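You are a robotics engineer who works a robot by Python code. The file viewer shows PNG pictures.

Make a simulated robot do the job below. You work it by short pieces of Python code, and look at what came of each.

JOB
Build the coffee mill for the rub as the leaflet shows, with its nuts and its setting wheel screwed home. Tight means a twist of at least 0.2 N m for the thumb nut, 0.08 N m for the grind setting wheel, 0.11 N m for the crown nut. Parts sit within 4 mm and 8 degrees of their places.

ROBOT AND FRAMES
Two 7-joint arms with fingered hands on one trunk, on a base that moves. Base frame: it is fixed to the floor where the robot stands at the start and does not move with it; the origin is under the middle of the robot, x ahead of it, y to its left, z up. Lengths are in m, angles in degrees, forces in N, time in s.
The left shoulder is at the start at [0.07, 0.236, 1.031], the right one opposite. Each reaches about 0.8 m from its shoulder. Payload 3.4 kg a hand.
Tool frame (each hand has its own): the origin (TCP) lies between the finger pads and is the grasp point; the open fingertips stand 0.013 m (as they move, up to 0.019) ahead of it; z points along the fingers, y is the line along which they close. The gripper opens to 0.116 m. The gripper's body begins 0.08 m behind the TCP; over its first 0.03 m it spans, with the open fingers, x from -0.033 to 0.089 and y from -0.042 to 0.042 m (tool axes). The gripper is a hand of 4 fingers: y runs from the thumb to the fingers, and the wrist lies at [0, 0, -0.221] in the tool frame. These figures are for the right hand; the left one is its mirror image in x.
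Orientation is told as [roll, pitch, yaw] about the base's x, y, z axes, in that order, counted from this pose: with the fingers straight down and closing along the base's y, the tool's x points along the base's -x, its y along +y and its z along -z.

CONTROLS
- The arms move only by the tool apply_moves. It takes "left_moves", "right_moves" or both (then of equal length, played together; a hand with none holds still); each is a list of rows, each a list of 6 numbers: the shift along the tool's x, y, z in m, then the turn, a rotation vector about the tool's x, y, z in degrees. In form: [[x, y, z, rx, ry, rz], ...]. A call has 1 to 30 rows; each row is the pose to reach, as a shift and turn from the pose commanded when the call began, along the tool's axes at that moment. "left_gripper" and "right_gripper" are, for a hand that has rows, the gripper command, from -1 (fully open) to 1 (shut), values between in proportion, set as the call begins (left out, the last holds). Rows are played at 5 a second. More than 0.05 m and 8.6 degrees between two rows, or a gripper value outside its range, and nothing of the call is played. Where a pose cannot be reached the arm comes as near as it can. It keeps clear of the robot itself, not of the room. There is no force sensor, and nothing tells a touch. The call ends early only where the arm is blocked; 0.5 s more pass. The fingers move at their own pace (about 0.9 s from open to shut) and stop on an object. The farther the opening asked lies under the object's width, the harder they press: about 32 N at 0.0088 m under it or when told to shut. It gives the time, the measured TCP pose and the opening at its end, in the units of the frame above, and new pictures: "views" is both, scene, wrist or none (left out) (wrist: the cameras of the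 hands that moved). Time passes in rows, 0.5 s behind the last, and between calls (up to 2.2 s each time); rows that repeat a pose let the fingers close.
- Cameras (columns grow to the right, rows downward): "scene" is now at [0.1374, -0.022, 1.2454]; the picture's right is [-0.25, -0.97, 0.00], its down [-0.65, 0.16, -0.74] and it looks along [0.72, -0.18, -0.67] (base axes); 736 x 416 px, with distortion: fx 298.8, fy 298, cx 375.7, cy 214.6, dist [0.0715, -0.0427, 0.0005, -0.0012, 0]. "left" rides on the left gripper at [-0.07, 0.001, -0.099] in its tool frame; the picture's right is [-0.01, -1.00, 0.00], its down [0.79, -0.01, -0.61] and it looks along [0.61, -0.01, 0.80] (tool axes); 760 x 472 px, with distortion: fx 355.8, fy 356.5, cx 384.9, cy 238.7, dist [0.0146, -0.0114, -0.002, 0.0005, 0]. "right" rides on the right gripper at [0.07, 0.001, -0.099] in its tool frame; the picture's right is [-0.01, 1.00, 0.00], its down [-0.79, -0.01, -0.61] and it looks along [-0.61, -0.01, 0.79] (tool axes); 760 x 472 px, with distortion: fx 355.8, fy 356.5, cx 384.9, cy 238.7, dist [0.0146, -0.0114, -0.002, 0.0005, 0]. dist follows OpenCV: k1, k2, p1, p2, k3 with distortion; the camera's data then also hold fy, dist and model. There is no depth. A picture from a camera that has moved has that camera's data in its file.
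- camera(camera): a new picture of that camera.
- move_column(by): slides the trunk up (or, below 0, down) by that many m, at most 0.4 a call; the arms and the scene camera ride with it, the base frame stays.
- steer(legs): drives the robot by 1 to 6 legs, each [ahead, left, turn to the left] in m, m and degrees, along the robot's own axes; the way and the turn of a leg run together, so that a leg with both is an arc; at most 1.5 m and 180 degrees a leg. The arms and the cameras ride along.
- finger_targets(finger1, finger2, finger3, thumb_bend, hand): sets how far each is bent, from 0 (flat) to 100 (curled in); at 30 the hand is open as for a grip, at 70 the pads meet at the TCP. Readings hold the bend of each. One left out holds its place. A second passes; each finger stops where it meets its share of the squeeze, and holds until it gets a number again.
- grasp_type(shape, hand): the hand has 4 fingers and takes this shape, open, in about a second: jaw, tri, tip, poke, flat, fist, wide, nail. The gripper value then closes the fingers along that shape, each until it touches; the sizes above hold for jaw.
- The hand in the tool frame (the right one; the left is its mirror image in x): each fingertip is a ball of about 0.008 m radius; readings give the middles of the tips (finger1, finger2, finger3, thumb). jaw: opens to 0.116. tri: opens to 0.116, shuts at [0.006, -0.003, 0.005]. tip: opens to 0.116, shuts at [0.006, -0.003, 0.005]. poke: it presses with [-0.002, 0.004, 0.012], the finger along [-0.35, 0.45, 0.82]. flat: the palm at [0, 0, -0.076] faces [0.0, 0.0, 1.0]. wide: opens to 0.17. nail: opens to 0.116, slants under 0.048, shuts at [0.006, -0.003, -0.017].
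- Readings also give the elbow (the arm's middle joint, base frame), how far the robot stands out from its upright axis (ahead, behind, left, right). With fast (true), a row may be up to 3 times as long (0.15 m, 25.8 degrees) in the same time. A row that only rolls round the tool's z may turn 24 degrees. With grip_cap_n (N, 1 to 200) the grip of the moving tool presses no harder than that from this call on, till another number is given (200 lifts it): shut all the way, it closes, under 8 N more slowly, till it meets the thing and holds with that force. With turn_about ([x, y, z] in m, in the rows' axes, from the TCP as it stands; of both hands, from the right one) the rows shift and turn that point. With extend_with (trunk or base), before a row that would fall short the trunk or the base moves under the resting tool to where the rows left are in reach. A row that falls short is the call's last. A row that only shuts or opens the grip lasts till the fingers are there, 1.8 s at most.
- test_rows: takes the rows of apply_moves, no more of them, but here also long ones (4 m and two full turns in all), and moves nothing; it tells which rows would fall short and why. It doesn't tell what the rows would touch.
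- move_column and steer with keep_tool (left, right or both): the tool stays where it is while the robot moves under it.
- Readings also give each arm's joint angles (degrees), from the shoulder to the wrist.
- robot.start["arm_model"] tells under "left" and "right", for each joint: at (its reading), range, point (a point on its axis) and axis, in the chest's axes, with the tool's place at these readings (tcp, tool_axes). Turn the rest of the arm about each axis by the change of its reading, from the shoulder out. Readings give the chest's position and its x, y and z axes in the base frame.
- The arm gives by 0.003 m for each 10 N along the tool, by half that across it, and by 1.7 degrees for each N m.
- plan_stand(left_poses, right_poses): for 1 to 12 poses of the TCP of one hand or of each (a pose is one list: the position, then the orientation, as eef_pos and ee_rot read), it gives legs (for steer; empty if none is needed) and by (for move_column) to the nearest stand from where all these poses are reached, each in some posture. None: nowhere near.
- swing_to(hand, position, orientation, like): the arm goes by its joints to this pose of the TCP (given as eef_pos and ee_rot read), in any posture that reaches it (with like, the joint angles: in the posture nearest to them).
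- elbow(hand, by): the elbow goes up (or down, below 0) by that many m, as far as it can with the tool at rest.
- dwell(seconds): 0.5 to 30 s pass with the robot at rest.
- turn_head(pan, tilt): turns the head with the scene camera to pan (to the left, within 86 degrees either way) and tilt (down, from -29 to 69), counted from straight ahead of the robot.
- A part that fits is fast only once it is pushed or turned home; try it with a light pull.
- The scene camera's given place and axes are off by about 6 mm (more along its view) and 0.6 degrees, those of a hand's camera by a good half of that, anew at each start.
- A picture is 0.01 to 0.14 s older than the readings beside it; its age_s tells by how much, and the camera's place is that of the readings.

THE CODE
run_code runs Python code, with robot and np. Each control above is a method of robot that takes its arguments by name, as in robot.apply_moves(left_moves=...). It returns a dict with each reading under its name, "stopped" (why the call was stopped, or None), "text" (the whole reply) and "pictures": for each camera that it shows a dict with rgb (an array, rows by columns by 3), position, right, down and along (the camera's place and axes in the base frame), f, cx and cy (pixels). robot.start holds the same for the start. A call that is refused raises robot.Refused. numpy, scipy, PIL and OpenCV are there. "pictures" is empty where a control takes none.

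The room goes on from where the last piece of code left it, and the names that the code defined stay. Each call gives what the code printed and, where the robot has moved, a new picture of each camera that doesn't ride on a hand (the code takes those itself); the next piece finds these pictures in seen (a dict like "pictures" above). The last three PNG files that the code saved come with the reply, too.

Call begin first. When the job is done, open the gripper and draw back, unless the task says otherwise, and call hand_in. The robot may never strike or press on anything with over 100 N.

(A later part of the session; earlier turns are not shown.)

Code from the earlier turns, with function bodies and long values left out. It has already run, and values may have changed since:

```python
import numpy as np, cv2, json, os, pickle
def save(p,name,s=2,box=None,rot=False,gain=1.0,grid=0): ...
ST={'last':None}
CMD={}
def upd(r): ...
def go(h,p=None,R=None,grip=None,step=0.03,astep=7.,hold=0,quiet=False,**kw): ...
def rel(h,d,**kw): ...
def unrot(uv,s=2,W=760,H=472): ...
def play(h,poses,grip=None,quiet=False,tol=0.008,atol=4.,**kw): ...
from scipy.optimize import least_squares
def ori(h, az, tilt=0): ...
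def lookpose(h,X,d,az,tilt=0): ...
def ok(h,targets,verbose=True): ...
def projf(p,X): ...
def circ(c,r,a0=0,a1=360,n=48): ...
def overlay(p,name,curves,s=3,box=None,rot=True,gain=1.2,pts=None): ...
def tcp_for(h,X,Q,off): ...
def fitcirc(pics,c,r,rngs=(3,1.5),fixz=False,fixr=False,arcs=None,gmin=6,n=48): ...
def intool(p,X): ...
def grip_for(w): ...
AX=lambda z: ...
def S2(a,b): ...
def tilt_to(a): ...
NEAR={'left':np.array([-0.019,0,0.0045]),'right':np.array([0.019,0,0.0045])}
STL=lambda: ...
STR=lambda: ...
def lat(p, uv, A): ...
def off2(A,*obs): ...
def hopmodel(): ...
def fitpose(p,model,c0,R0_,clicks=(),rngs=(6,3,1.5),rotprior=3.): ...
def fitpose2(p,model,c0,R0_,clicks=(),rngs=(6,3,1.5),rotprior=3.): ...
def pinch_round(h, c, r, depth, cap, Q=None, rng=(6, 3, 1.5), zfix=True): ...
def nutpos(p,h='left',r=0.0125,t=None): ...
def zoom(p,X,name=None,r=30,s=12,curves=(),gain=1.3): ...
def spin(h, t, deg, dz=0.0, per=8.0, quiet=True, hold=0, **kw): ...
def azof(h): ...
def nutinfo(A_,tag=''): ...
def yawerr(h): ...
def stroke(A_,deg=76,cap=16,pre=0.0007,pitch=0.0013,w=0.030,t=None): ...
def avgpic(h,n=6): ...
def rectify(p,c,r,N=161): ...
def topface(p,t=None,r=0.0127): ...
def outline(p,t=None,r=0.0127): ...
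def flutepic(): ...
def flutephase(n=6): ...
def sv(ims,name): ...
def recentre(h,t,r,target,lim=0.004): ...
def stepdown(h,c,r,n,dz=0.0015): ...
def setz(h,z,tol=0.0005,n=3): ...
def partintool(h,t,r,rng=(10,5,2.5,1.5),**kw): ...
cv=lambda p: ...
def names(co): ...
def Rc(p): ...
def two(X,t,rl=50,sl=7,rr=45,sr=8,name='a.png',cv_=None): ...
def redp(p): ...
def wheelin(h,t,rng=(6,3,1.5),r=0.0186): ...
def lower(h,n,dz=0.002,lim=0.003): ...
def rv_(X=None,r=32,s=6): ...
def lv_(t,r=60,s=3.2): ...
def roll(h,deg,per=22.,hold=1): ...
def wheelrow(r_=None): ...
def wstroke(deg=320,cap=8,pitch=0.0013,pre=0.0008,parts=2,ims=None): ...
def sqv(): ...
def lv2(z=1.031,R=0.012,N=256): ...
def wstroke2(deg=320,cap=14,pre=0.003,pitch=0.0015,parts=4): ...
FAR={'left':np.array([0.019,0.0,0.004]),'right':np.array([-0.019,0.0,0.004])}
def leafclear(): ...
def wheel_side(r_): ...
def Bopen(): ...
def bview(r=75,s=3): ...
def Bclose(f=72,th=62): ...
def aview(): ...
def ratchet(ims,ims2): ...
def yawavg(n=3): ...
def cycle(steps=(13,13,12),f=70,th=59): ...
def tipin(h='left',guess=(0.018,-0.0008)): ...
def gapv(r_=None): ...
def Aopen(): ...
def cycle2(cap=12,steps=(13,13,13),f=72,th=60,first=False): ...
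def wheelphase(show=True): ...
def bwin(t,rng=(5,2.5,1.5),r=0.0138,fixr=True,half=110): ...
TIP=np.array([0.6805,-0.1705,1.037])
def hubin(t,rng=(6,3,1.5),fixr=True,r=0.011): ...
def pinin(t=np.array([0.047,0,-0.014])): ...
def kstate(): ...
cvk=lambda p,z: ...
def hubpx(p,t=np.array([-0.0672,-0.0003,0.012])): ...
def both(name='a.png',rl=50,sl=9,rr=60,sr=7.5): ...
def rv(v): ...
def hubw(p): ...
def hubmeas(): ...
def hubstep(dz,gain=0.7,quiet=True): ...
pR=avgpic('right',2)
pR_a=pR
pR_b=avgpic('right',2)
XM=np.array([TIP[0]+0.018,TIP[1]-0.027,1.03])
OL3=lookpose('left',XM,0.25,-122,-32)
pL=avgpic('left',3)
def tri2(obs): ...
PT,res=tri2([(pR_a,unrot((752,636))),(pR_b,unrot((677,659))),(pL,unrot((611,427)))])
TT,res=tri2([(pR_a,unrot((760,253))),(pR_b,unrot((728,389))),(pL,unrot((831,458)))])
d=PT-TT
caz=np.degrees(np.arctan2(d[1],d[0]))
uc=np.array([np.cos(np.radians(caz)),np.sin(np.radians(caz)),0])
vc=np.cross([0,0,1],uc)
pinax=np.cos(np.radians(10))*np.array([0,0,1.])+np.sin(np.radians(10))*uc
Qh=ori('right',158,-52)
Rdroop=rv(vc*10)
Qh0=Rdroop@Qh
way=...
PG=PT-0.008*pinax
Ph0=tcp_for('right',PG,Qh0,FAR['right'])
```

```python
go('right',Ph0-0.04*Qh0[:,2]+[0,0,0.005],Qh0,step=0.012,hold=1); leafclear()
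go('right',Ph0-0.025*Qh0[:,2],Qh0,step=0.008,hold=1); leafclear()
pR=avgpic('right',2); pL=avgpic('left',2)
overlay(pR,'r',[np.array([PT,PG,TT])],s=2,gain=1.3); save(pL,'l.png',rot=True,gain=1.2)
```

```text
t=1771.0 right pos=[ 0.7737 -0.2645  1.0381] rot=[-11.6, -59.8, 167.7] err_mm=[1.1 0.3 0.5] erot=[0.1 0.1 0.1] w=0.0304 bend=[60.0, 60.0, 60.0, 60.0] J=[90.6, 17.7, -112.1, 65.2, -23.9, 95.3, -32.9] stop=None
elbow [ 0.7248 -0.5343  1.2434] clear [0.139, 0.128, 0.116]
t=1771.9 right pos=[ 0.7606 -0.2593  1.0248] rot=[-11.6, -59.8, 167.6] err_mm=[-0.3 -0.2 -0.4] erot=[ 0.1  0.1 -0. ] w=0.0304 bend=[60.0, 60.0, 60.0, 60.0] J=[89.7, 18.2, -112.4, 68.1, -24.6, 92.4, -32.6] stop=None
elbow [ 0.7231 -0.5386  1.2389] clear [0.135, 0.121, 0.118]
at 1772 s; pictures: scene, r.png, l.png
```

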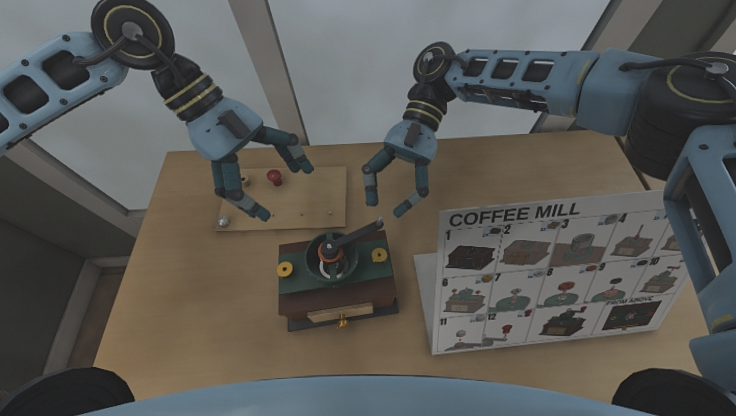

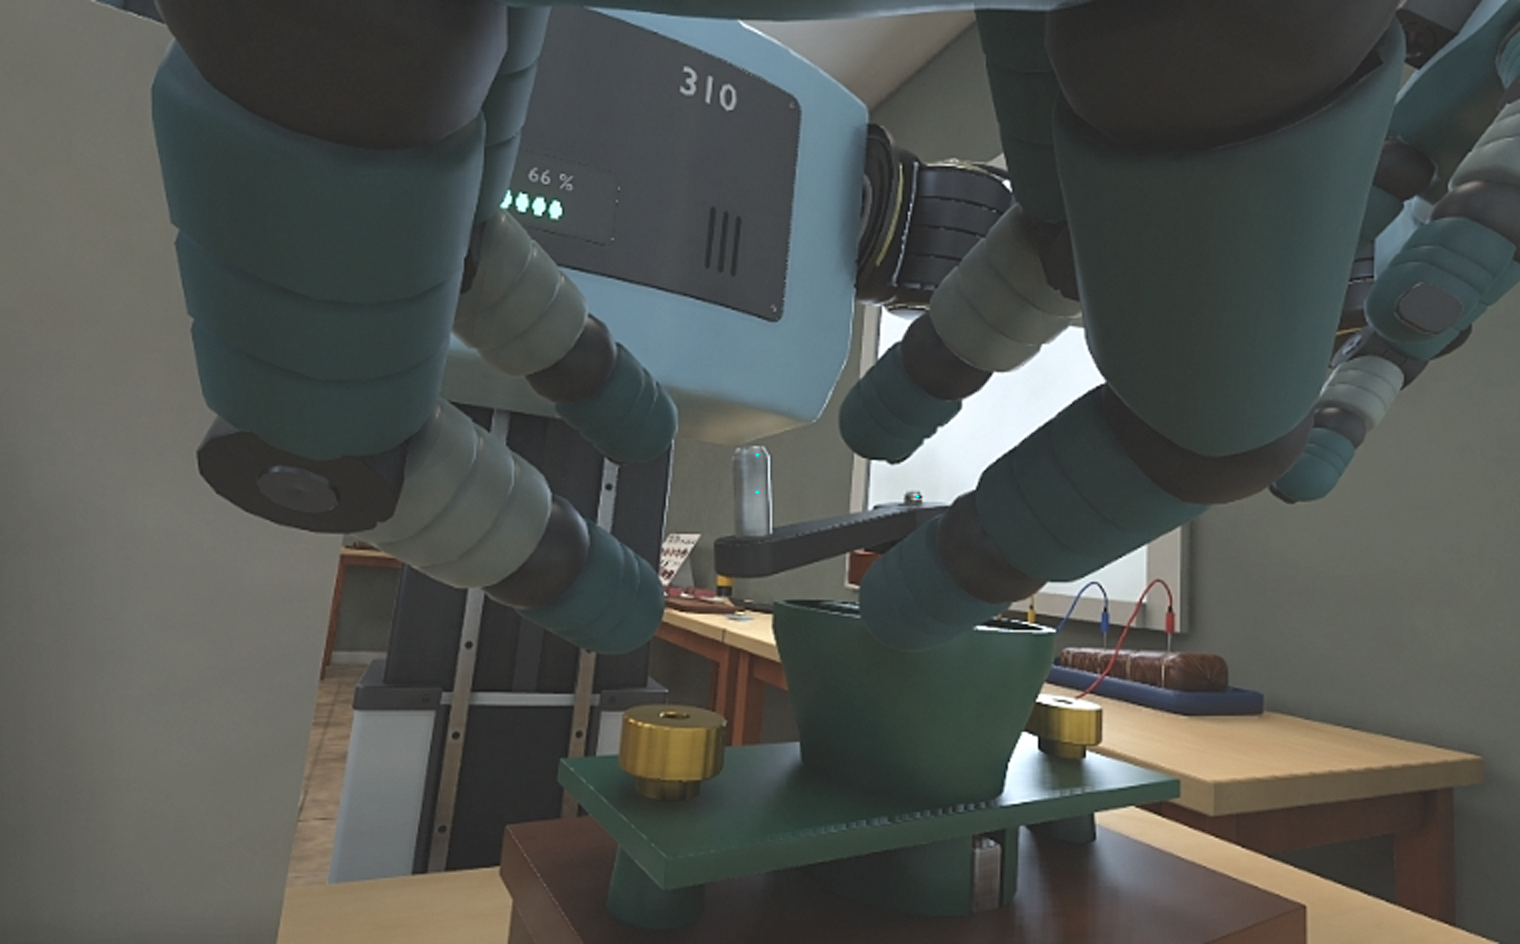

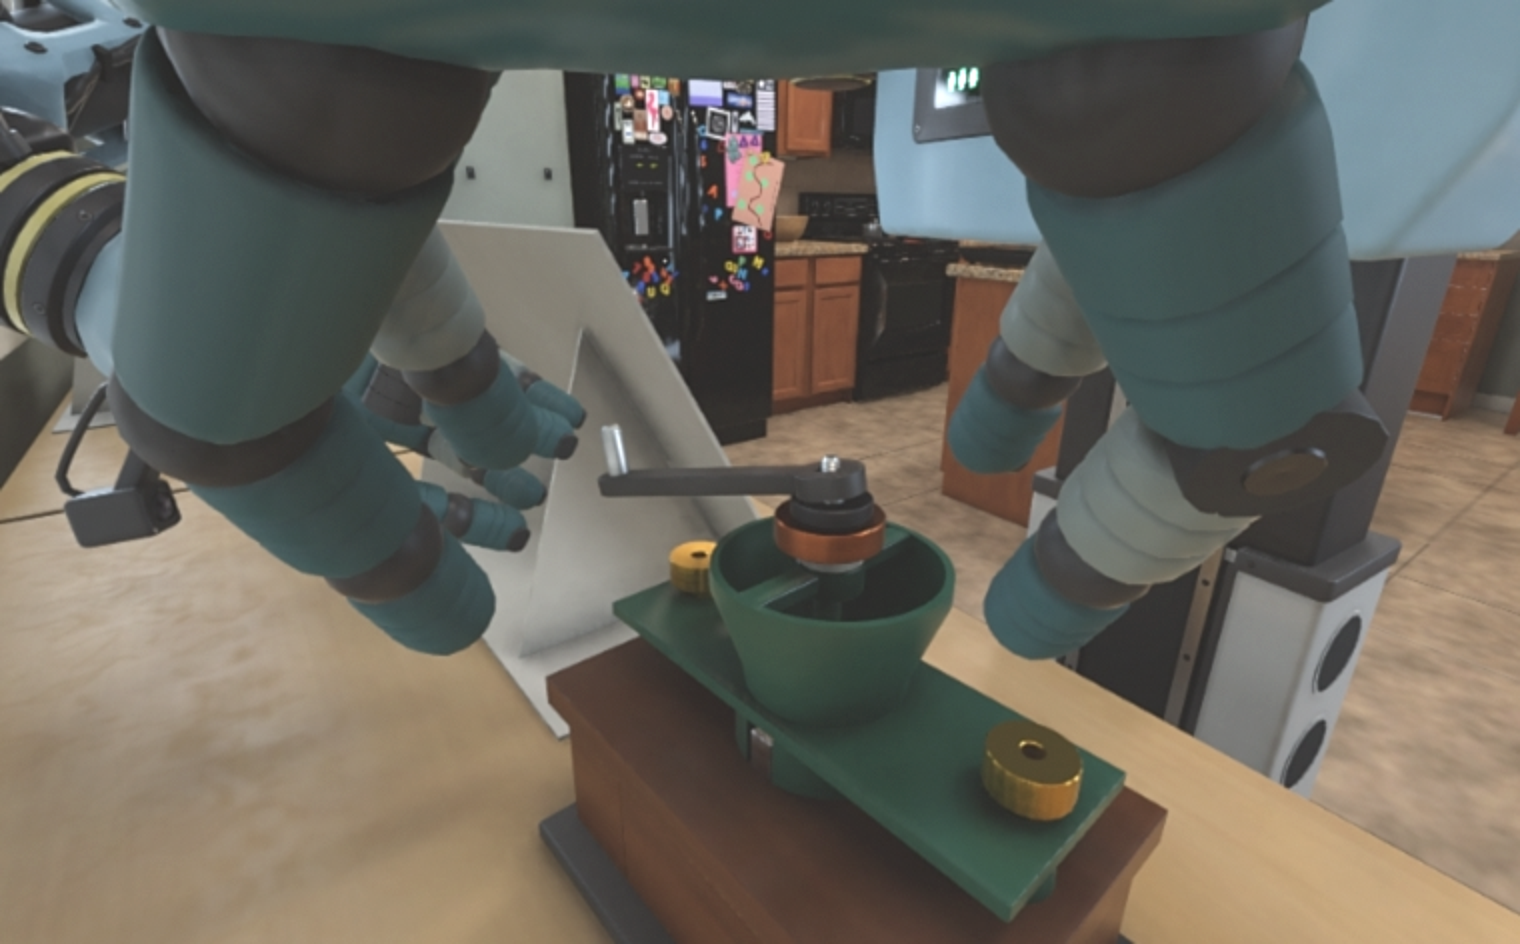

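```python
PT2,res=tri2([(pR_a,unrot((752,636))),(pR_b,unrot((677,659))),(pR,unrot((751,450))),(pR,unrot((751,450)))]); print(PT2,res)
PG=PT2-0.0085*pinax; Ph0=tcp_for('right',PG,Qh0,FAR['right'])
OL4=lookpose('left',PG+0.01*(-uc),0.27,-116,-25); print(OL4[0], ok('left',[OL4]))
go('left',OL4[0],OL4[1],step=0.012,hold=1)
go('right',Ph0-0.01*Qh0[:,2],Qh0,step=0.006,quiet=True)
go('right',Ph0,Qh0,step=0.004,hold=1); leafclear()
def both2(X,name='a.png',rl=55,sl=8,rr=90,sr=5,gain=1.5):
    pL=avgpic('left',2); pR=avgpic('right',2)
    im,bx=zoom(pL,X,r=rl,s=sl,gain=gain); im2,bx2=zoom(pR,X,r=rr,s=sr,gain=gain)
    sv([im,im2],name); return pL,pR,bx,bx2
pL,pR,bx,bx2=both2(PG); print(ST['last']['right_fingertips'])
```

```text
[ 0.7297 -0.2481  1.036 ] [ 1.3 -0.8  1.  -0.5 -1.6  0.1 -1.6  0.1]
[ 0.7808 -0.1171  1.0911] True
t=1773.2 left pos=[ 0.7815 -0.12    1.0919] rot=[-0.4, 25.1, 64.1] err_mm=[ 0.7 -2.9  0.8] erot=[-0.2 -0.3  0.3] w=0.0816 bend=[43.0, 43.0, 43.0, 42.0] J=[83.2, 54.8, -74.9, 112.7, -69.0, 86.3, 32.6] stop=None
t=1775.4 right pos=[ 0.7414 -0.2507  1.0119] rot=[-11.6, -59.8, 167.6] err_mm=[-0.  -0.3 -1.3] erot=[ 0.1  0.1 -0. ] w=0.0304 bend=[60.0, 60.0, 60.0, 60.0] J=[89.8, 19.1, -114.3, 73.6, -24.3, 87.4, -32.4] stop=None
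elbow [ 0.7208 -0.5426  1.2398] clear [0.136, 0.115, 0.118]
[[0.0193, 0.0234, 0.005], [-0.019, 0.0232, 0.0042], [-0.0185, -0.0228, 0.0045], [0.0193, -0.0227, 0.0051]]
at 1775 s; pictures: scene, a.png
```

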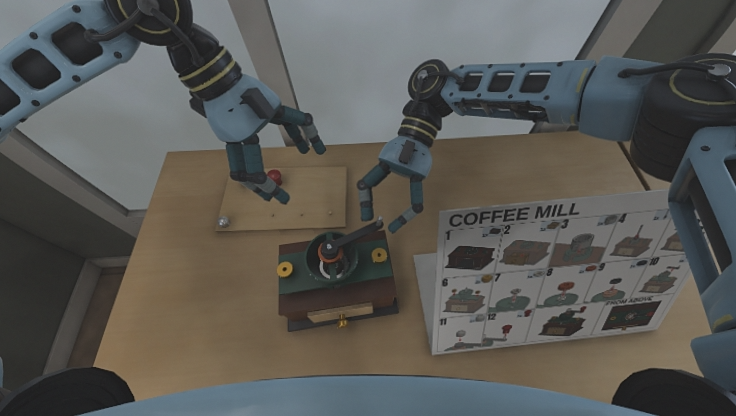

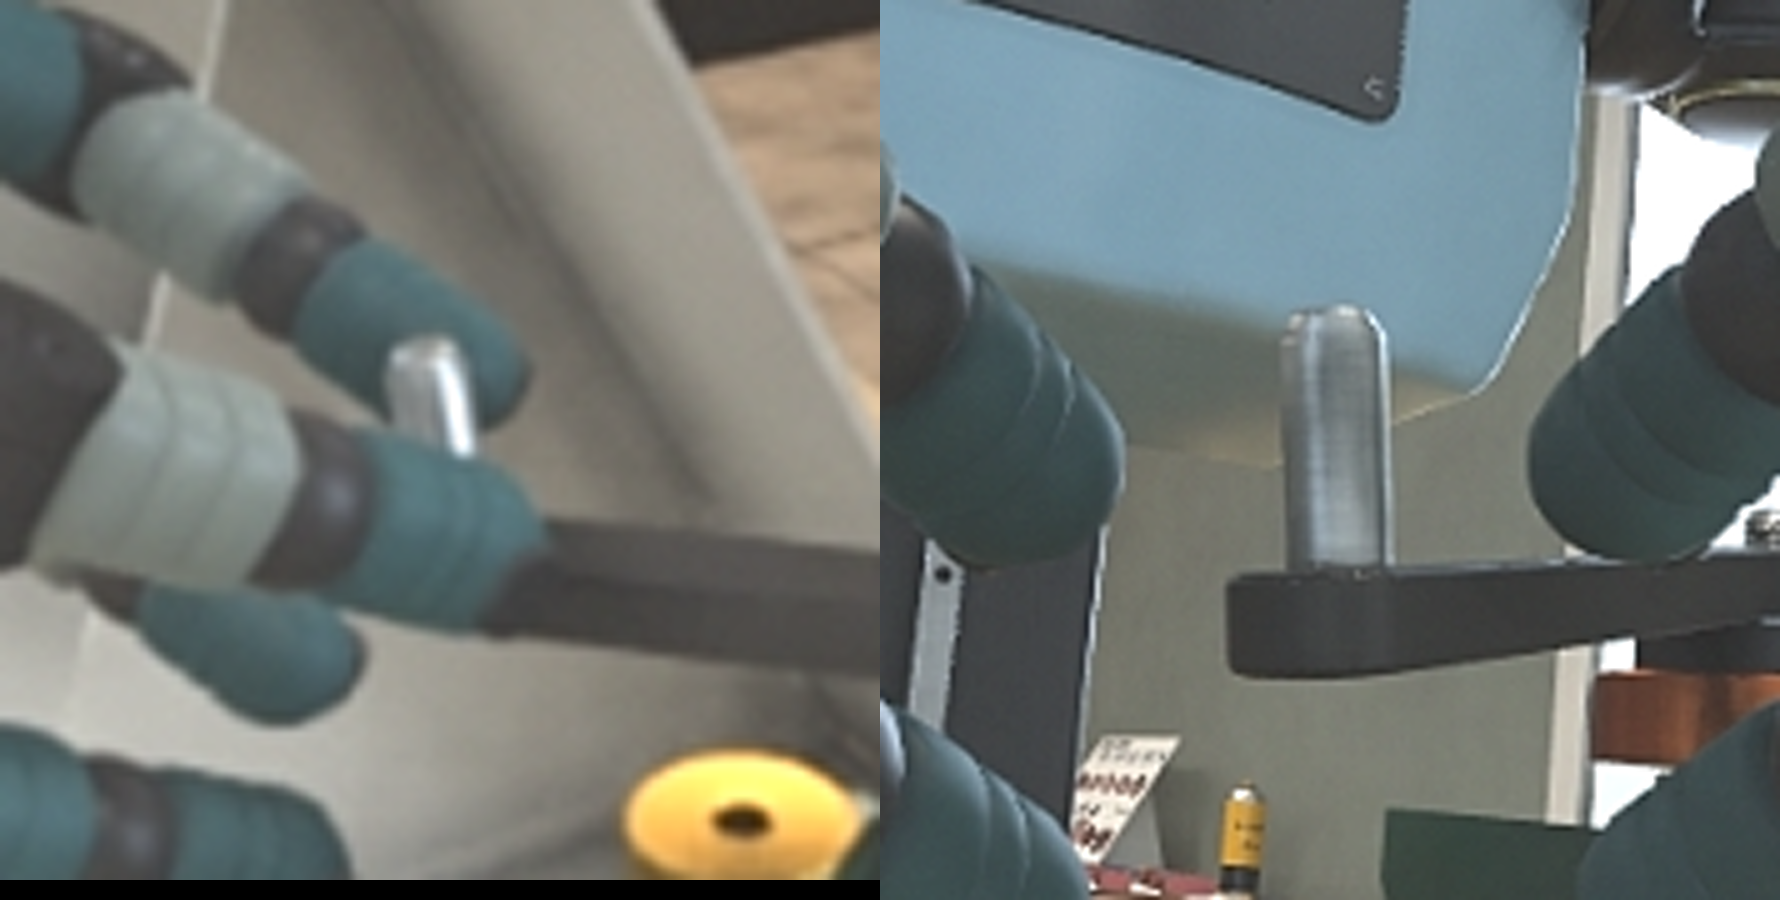

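```python
rel('right',0.0015*pinax-0.0005*Qh0[:,1],hold=1,quiet=True)
r=robot.finger_targets(finger1=45,thumb_bend=45,finger2=73,finger3=73,hand='right'); upd(r); print(r['right_fingertips'],r['right_bend'])
upd(robot.dwell(seconds=1)); print(ST['last']['right_fingertips'],ST['last']['right_bend'])
pL,pR,bx,bx2=both2(PG)
```

```text
[[0.0195, 0.0428, 0.0051], [-0.0191, 0.01, 0.003], [-0.0191, -0.0104, 0.0039], [0.019, -0.0439, 0.0051]] [46.0, 69.0, 69.0, 45.0]
[[0.0187, 0.0442, 0.0044], [-0.0191, 0.01, 0.003], [-0.0188, -0.0087, 0.0046], [0.019, -0.0439, 0.0051]] [45.0, 69.0, 69.0, 45.0]
at 1778 s; pictures: scene, a.png
```

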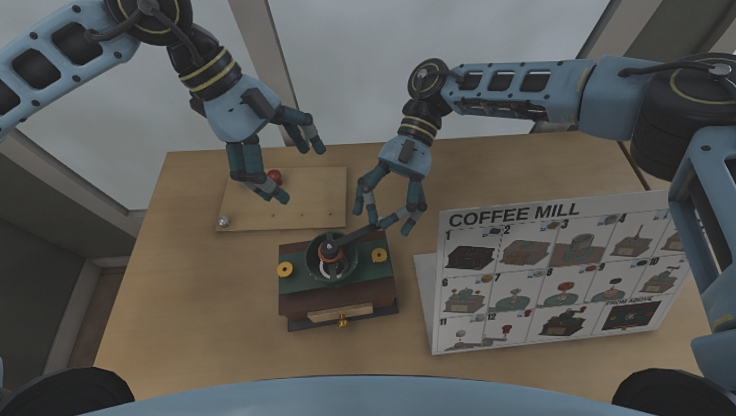

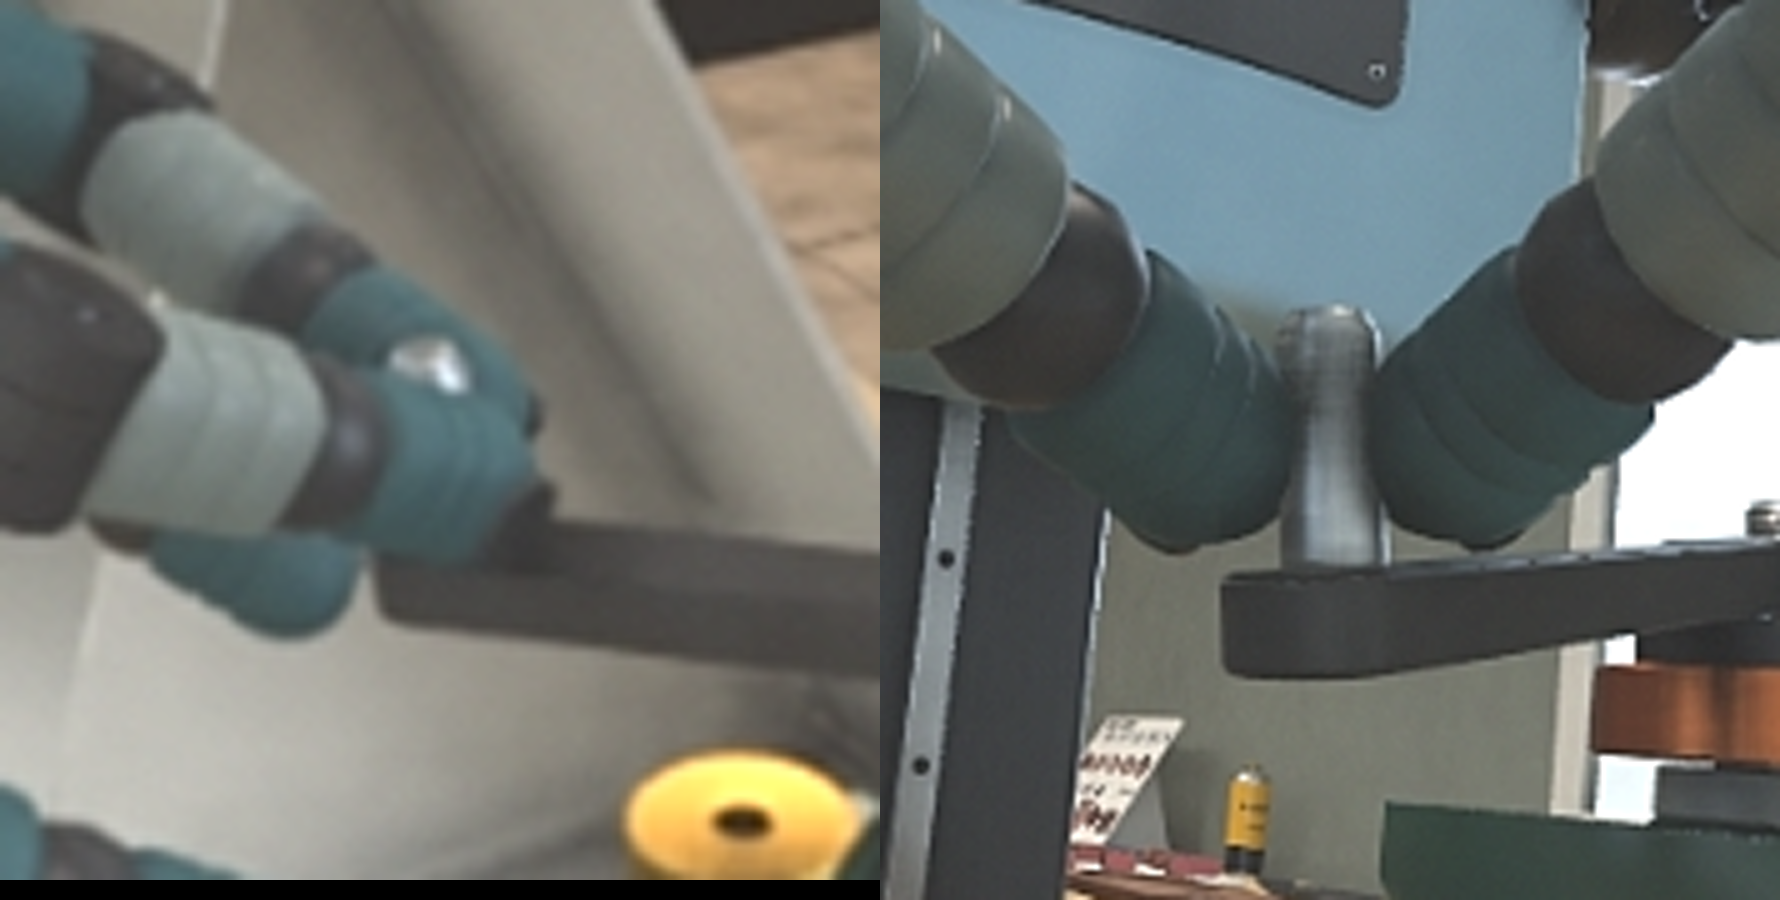

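```python
piv=np.array([TT[0],TT[1],1.0235])+0.012*uc
def swingup(deg,shift=np.zeros(3),n=3):
    p0,Q0=CMD['right']; ps=[]
    for i in range(1,n+1):
        R=rv(-vc*deg*i/n); ps.append((piv+R@(p0-piv)+shift*i/n,R@Q0))
    return play('right',ps+[ps[-1]],quiet=False)
swingup(1.0,n=1); print(ST['last']['right_bend'])
if ST['last']['right_bend'][0]<50:
    swingup(5.0,-0.0007*uc)
XH=np.array([TIP[0],TIP[1],1.03])+0.012*uc
pL,pR,bx,bx2=both2(XH,rl=50,sl=9,rr=64,sr=7)
```

```text
t=1780.9 right pos=[ 0.7419 -0.2511  1.014 ] rot=[-9.8, -59.1, 166.0] err_mm=[ 0.  -0.8 -2.2] erot=[-0.1  0.2 -0.1] w=0.0723 bend=[45.0, 69.0, 69.0, 45.0] J=[90.6, 18.8, -114.4, 73.8, -24.5, 87.4, -31.3] stop=None
[45.0, 69.0, 69.0, 45.0]
t=1782.0 right pos=[ 0.7411 -0.2487  1.0234] rot=[-3.6, -55.4, 160.7] err_mm=[-0.5  1.2 -0.5] erot=[-0.2  0.3 -0.2] w=0.0723 bend=[45.0, 69.0, 69.0, 45.0] J=[94.0, 18.6, -115.1, 76.6, -26.1, 86.0, -26.9] stop=None
at 1782 s; pictures: scene, a.png
```

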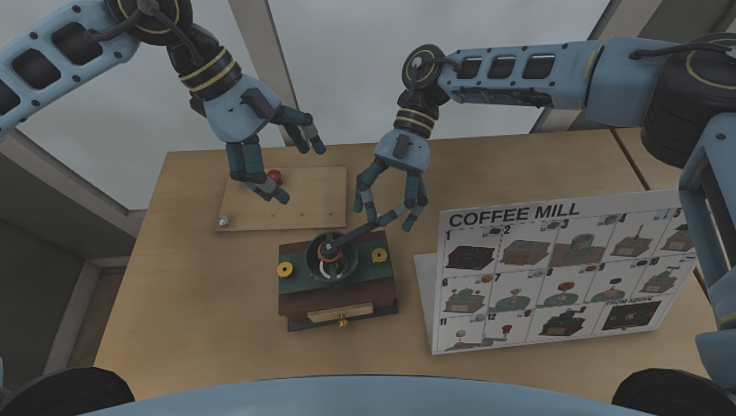

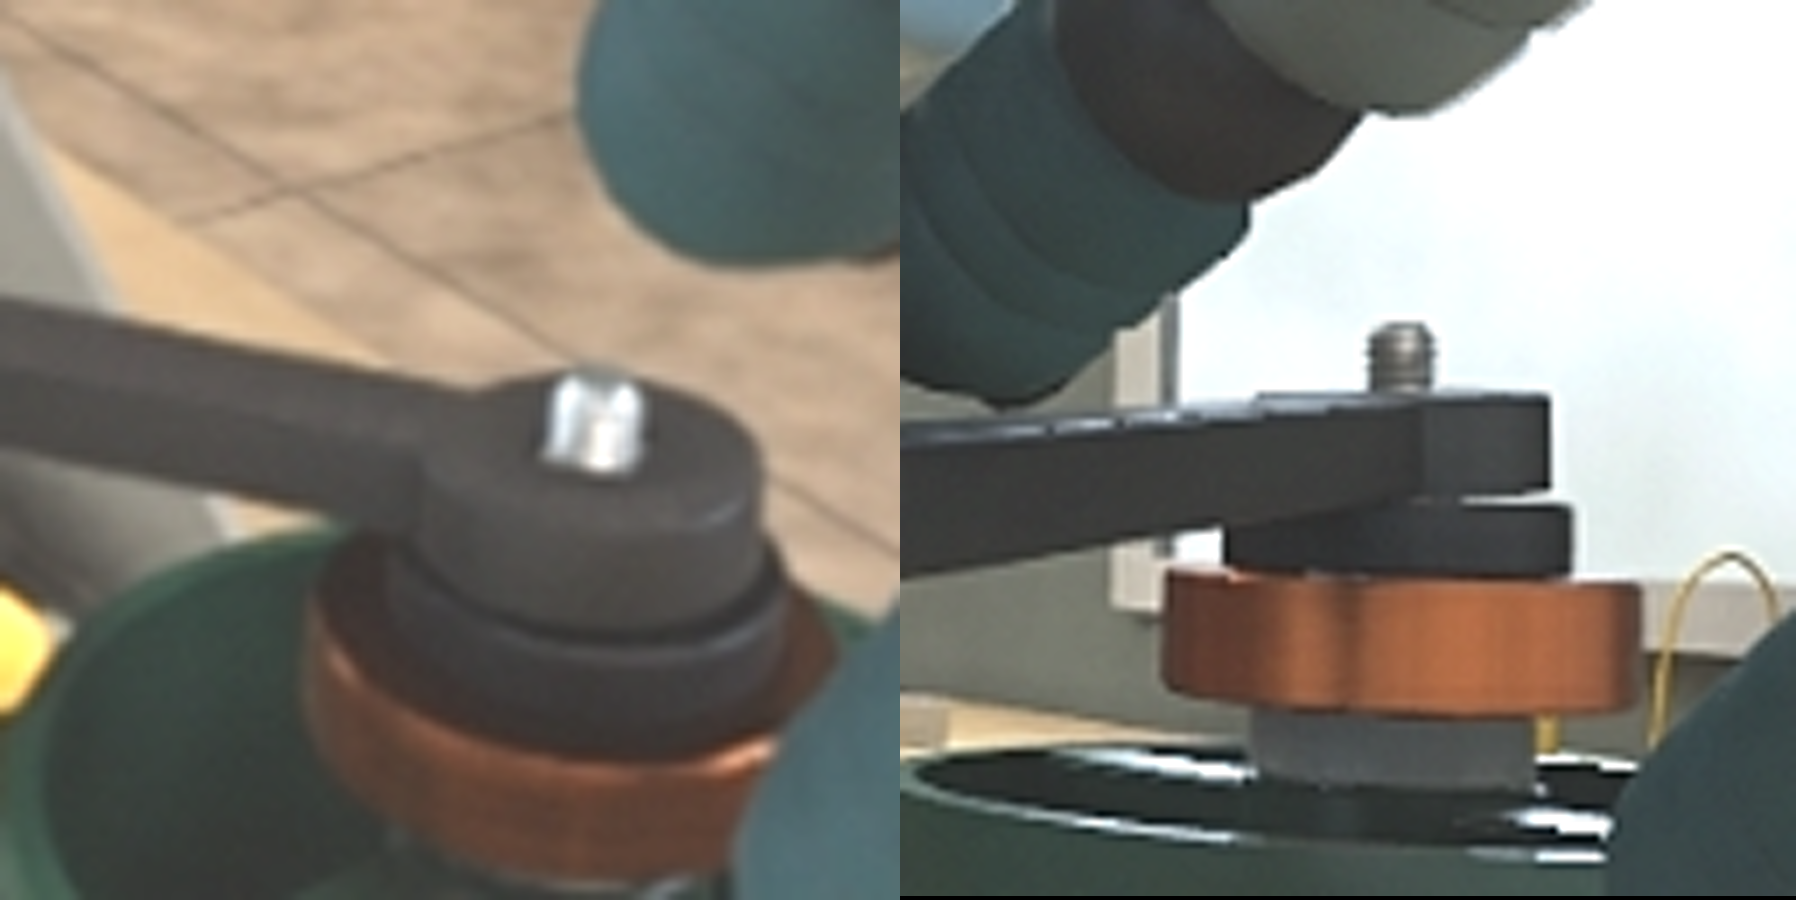

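```python
swingup(4.2,-0.0003*uc); leafclear()
pL,pR,bx,bx2=both2(XH,rl=50,sl=9,rr=64,sr=7); print(bx2)
```

```text
t=1783.2 right pos=[ 0.7426 -0.249   1.0298] rot=[0.3, -51.8, 157.7] err_mm=[ 1.3  0.5 -0.4] erot=[-0.1 -0.  -0.1] w=0.0723 bend=[45.0, 69.0, 69.0, 45.0] J=[97.1, 18.2, -115.6, 78.9, -27.5, 84.9, -23.2] stop=None
elbow [ 0.7206 -0.5366  1.2756] clear [0.172, 0.149, 0.108]
(238, 171, 366, 299)
at 1783 s; pictures: scene, a.png
```

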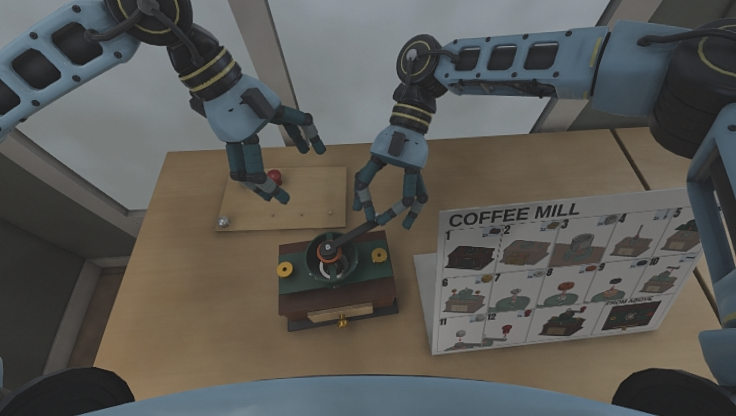

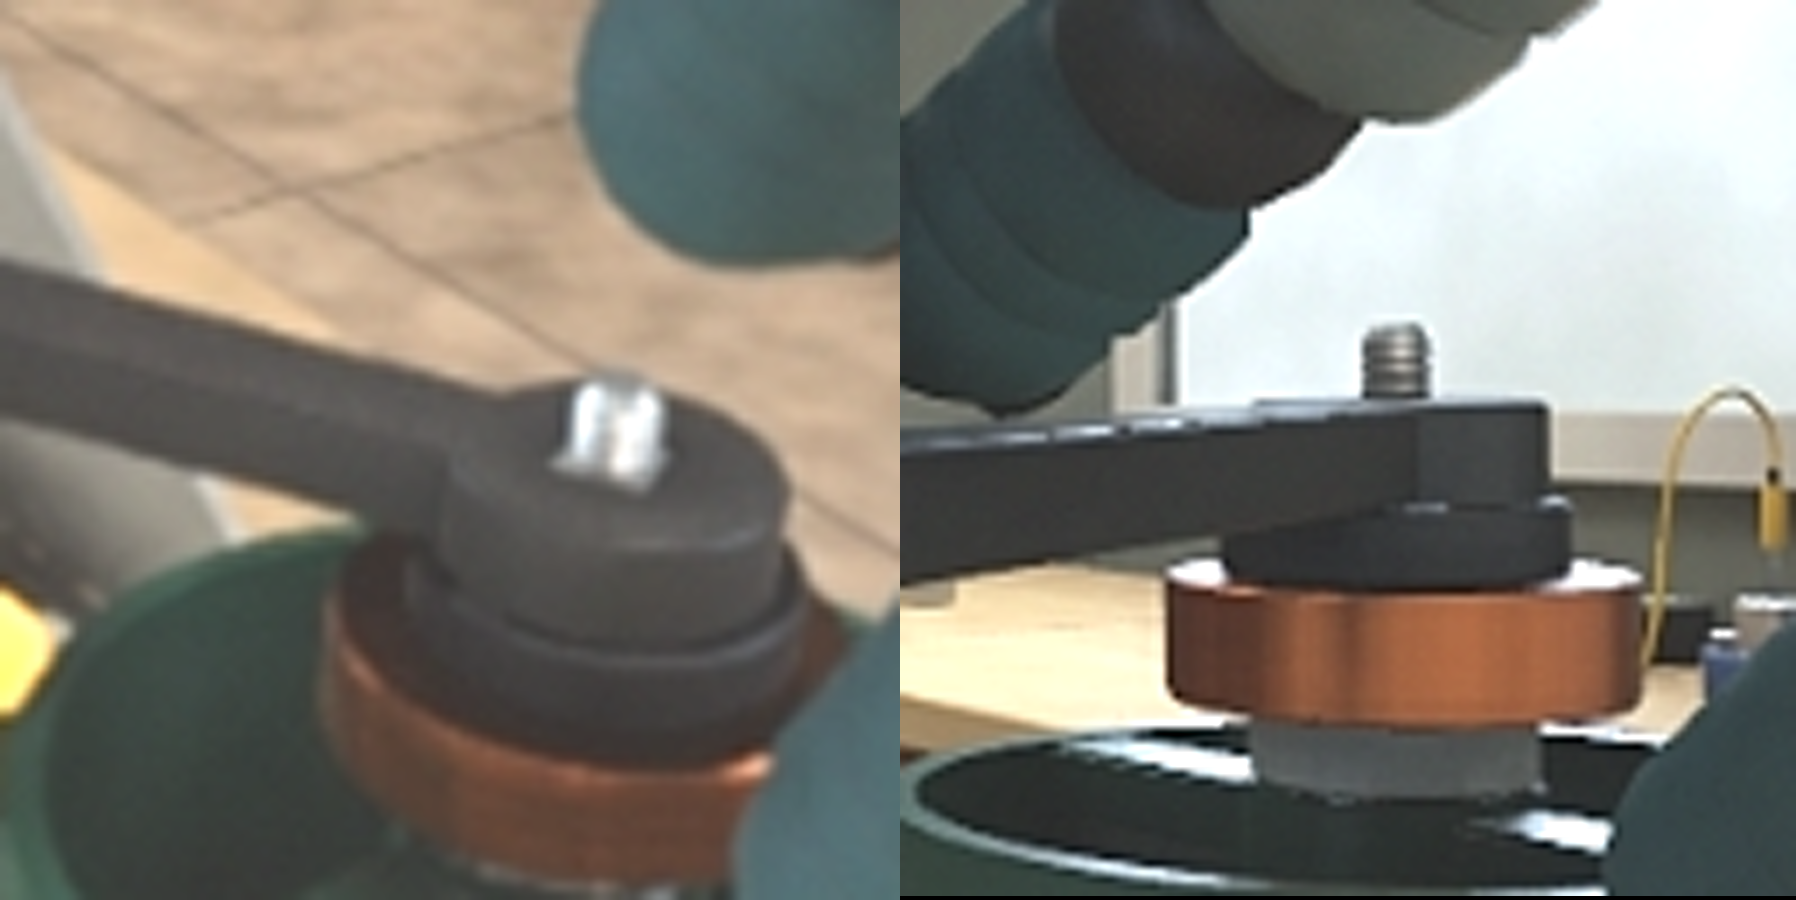

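```python
HOLD=(CMD['right'][0].copy(),CMD['right'][1].copy())
Qw=ori('left',-44,0)
Wc=np.array([TIP[0],TIP[1],1.0152])
Pw=tcp_for('left',Wc,Qw,FAR['left'])
way=[(np.array([0.72,-0.09,1.11]),ori('left',-80,-8)),(Pw+[0,0,0.065],Qw),(Pw,Qw),(tcp_for('left',Wc,ori('left',-76,0),FAR['left']),ori('left',-76,0))]
print(ok('left',way))
go('left',way[0][0],way[0][1],grip=grip_for(0.056),step=0.02,quiet=True)
go('left',way[1][0],way[1][1],step=0.015,hold=1)
go('left',Pw+[0,0,0.035],Qw,step=0.01,hold=1)
pL=avgpic('left',2); pR=avgpic('right',2)
x,e=fitcirc([pL],np.array([TIP[0],TIP[1],1.0178]),0.018,rngs=(5,3,1.5),fixz=True,arcs=[(-44+80,-44+280)]); print(x,e,intool(pL,x[:3]))
overlay(pL,'l',[circ(x[:3],x[3])[0]],s=2,gain=1.2); save(pR,'r.png',rot=True,gain=1.2); print(ST['last']['right_bend'],ST['last']['chest position'])
```

```text
True
t=1786.8 left pos=[ 0.6666 -0.1587  1.0834] rot=[0.0, 0.4, 136.3] err_mm=[-0.2 -1.4 -0.8] erot=[-0.3 -0.3  0.3] w=0.0556 bend=[51.0, 51.0, 51.0, 51.0] J=[95.0, 39.3, -82.3, 137.6, -79.8, 94.2, 145.0] stop=None
t=1787.8 left pos=[ 0.6671 -0.1583  1.053 ] rot=[0.0, 0.3, 136.3] err_mm=[ 0.3 -1.  -1.2] erot=[-0.2 -0.2  0.3] w=0.0556 bend=[51.0, 51.0, 51.0, 51.0] J=[92.6, 39.6, -87.4, 138.5, -86.0, 91.1, 145.1] stop=None
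[ 0.6827 -0.1705  1.0178  0.0188] 0.24272074184879208 [ 0.0204 -0.0013  0.0365]
[45.0, 69.0, 69.0, 45.0] [0.3871, -0.2431, 1.2543]
at 1788 s; pictures: scene, l.png, r.png
```

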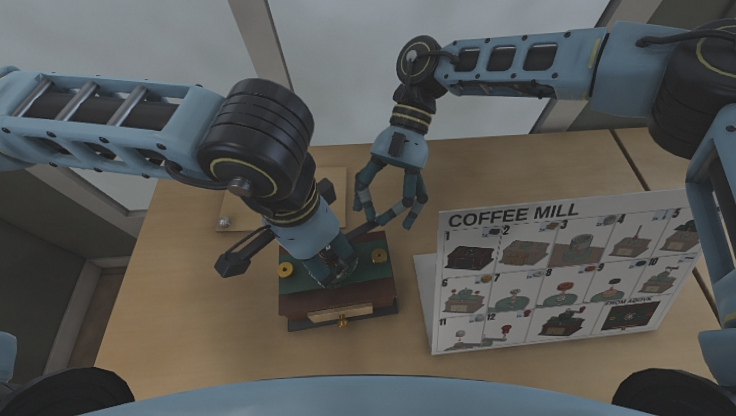

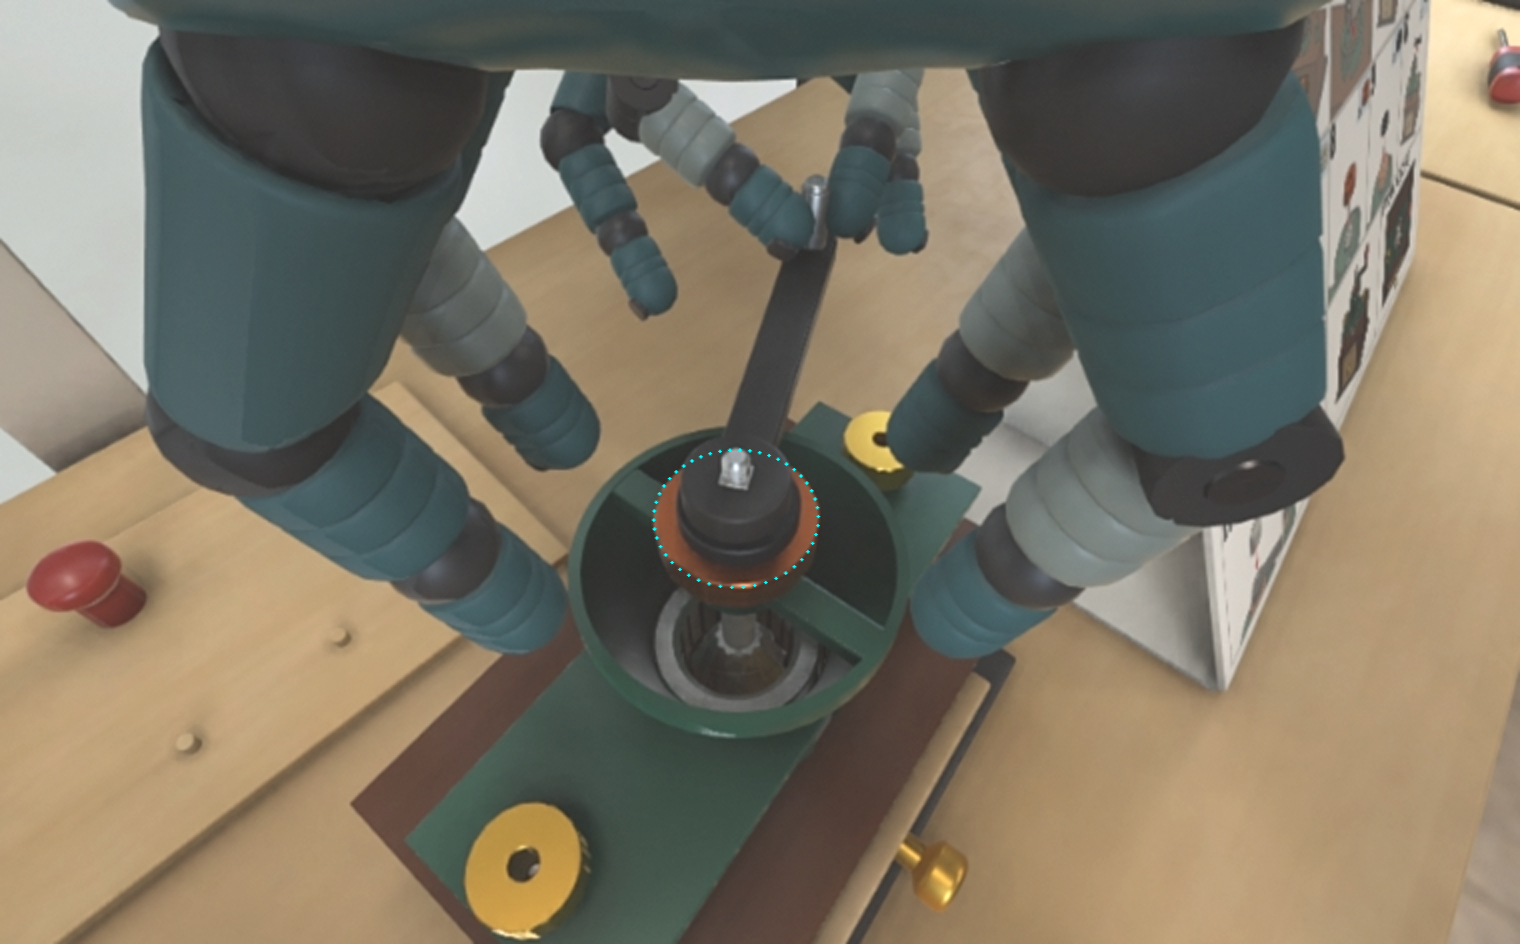

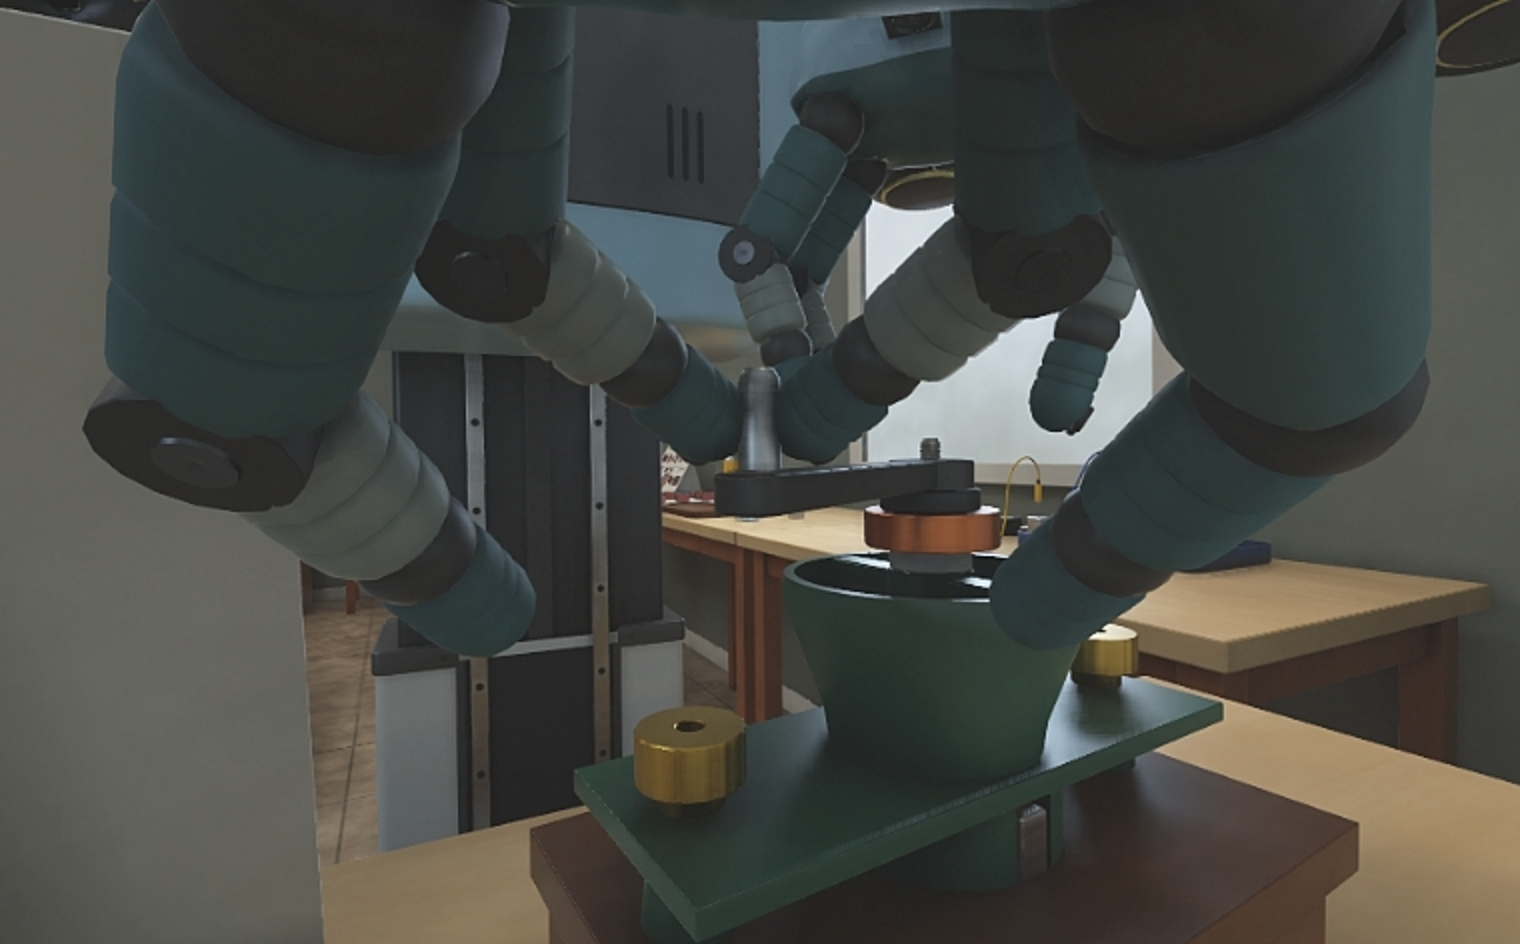

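```python
dW=Qw@np.array([0.0012,-0.0015,0])
go('left',Pw+dW+[0,0,0.012],Qw,step=0.008,quiet=True)
go('left',Pw+dW+[0,0,0.0005],Qw,step=0.004,hold=1)
def both3(X,name='a.png',rl=110,sl=4,rr=88,sr=5,gain=1.4,n=2):
    pL=avgpic('left',n); pR=avgpic('right',n)
    im,bx=zoom(pL,X,r=rl,s=sl,gain=gain); im2,bx2=zoom(pR,X,r=rr,s=sr,gain=gain)
    sv([im,im2],name); return pL,pR,bx,bx2
pL,pR,bx,bx2=both3(Wc)
x,e=fitcirc([pL],np.array([0.6822,-0.1705,1.0178]),0.0185,rngs=(5,3,1.5),fixz=True,arcs=[(-44+80,-44+280)]); print(x,e,intool(pL,x[:3]))
```

```text
t=1789.9 left pos=[ 0.669  -0.159   1.0199] rot=[0.0, 0.3, 136.3] err_mm=[ 0.3 -1.9  0.2] erot=[-0.2 -0.2  0.3] w=0.0556 bend=[51.0, 51.0, 51.0, 51.0] J=[88.9, 39.6, -92.0, 138.1, -93.1, 88.6, 144.6] stop=None
[ 0.6818 -0.1702  1.0178  0.0187] 0.3606437708942797 [0.0185 0.0005 0.002 ]
at 1790 s; pictures: scene, a.png
```

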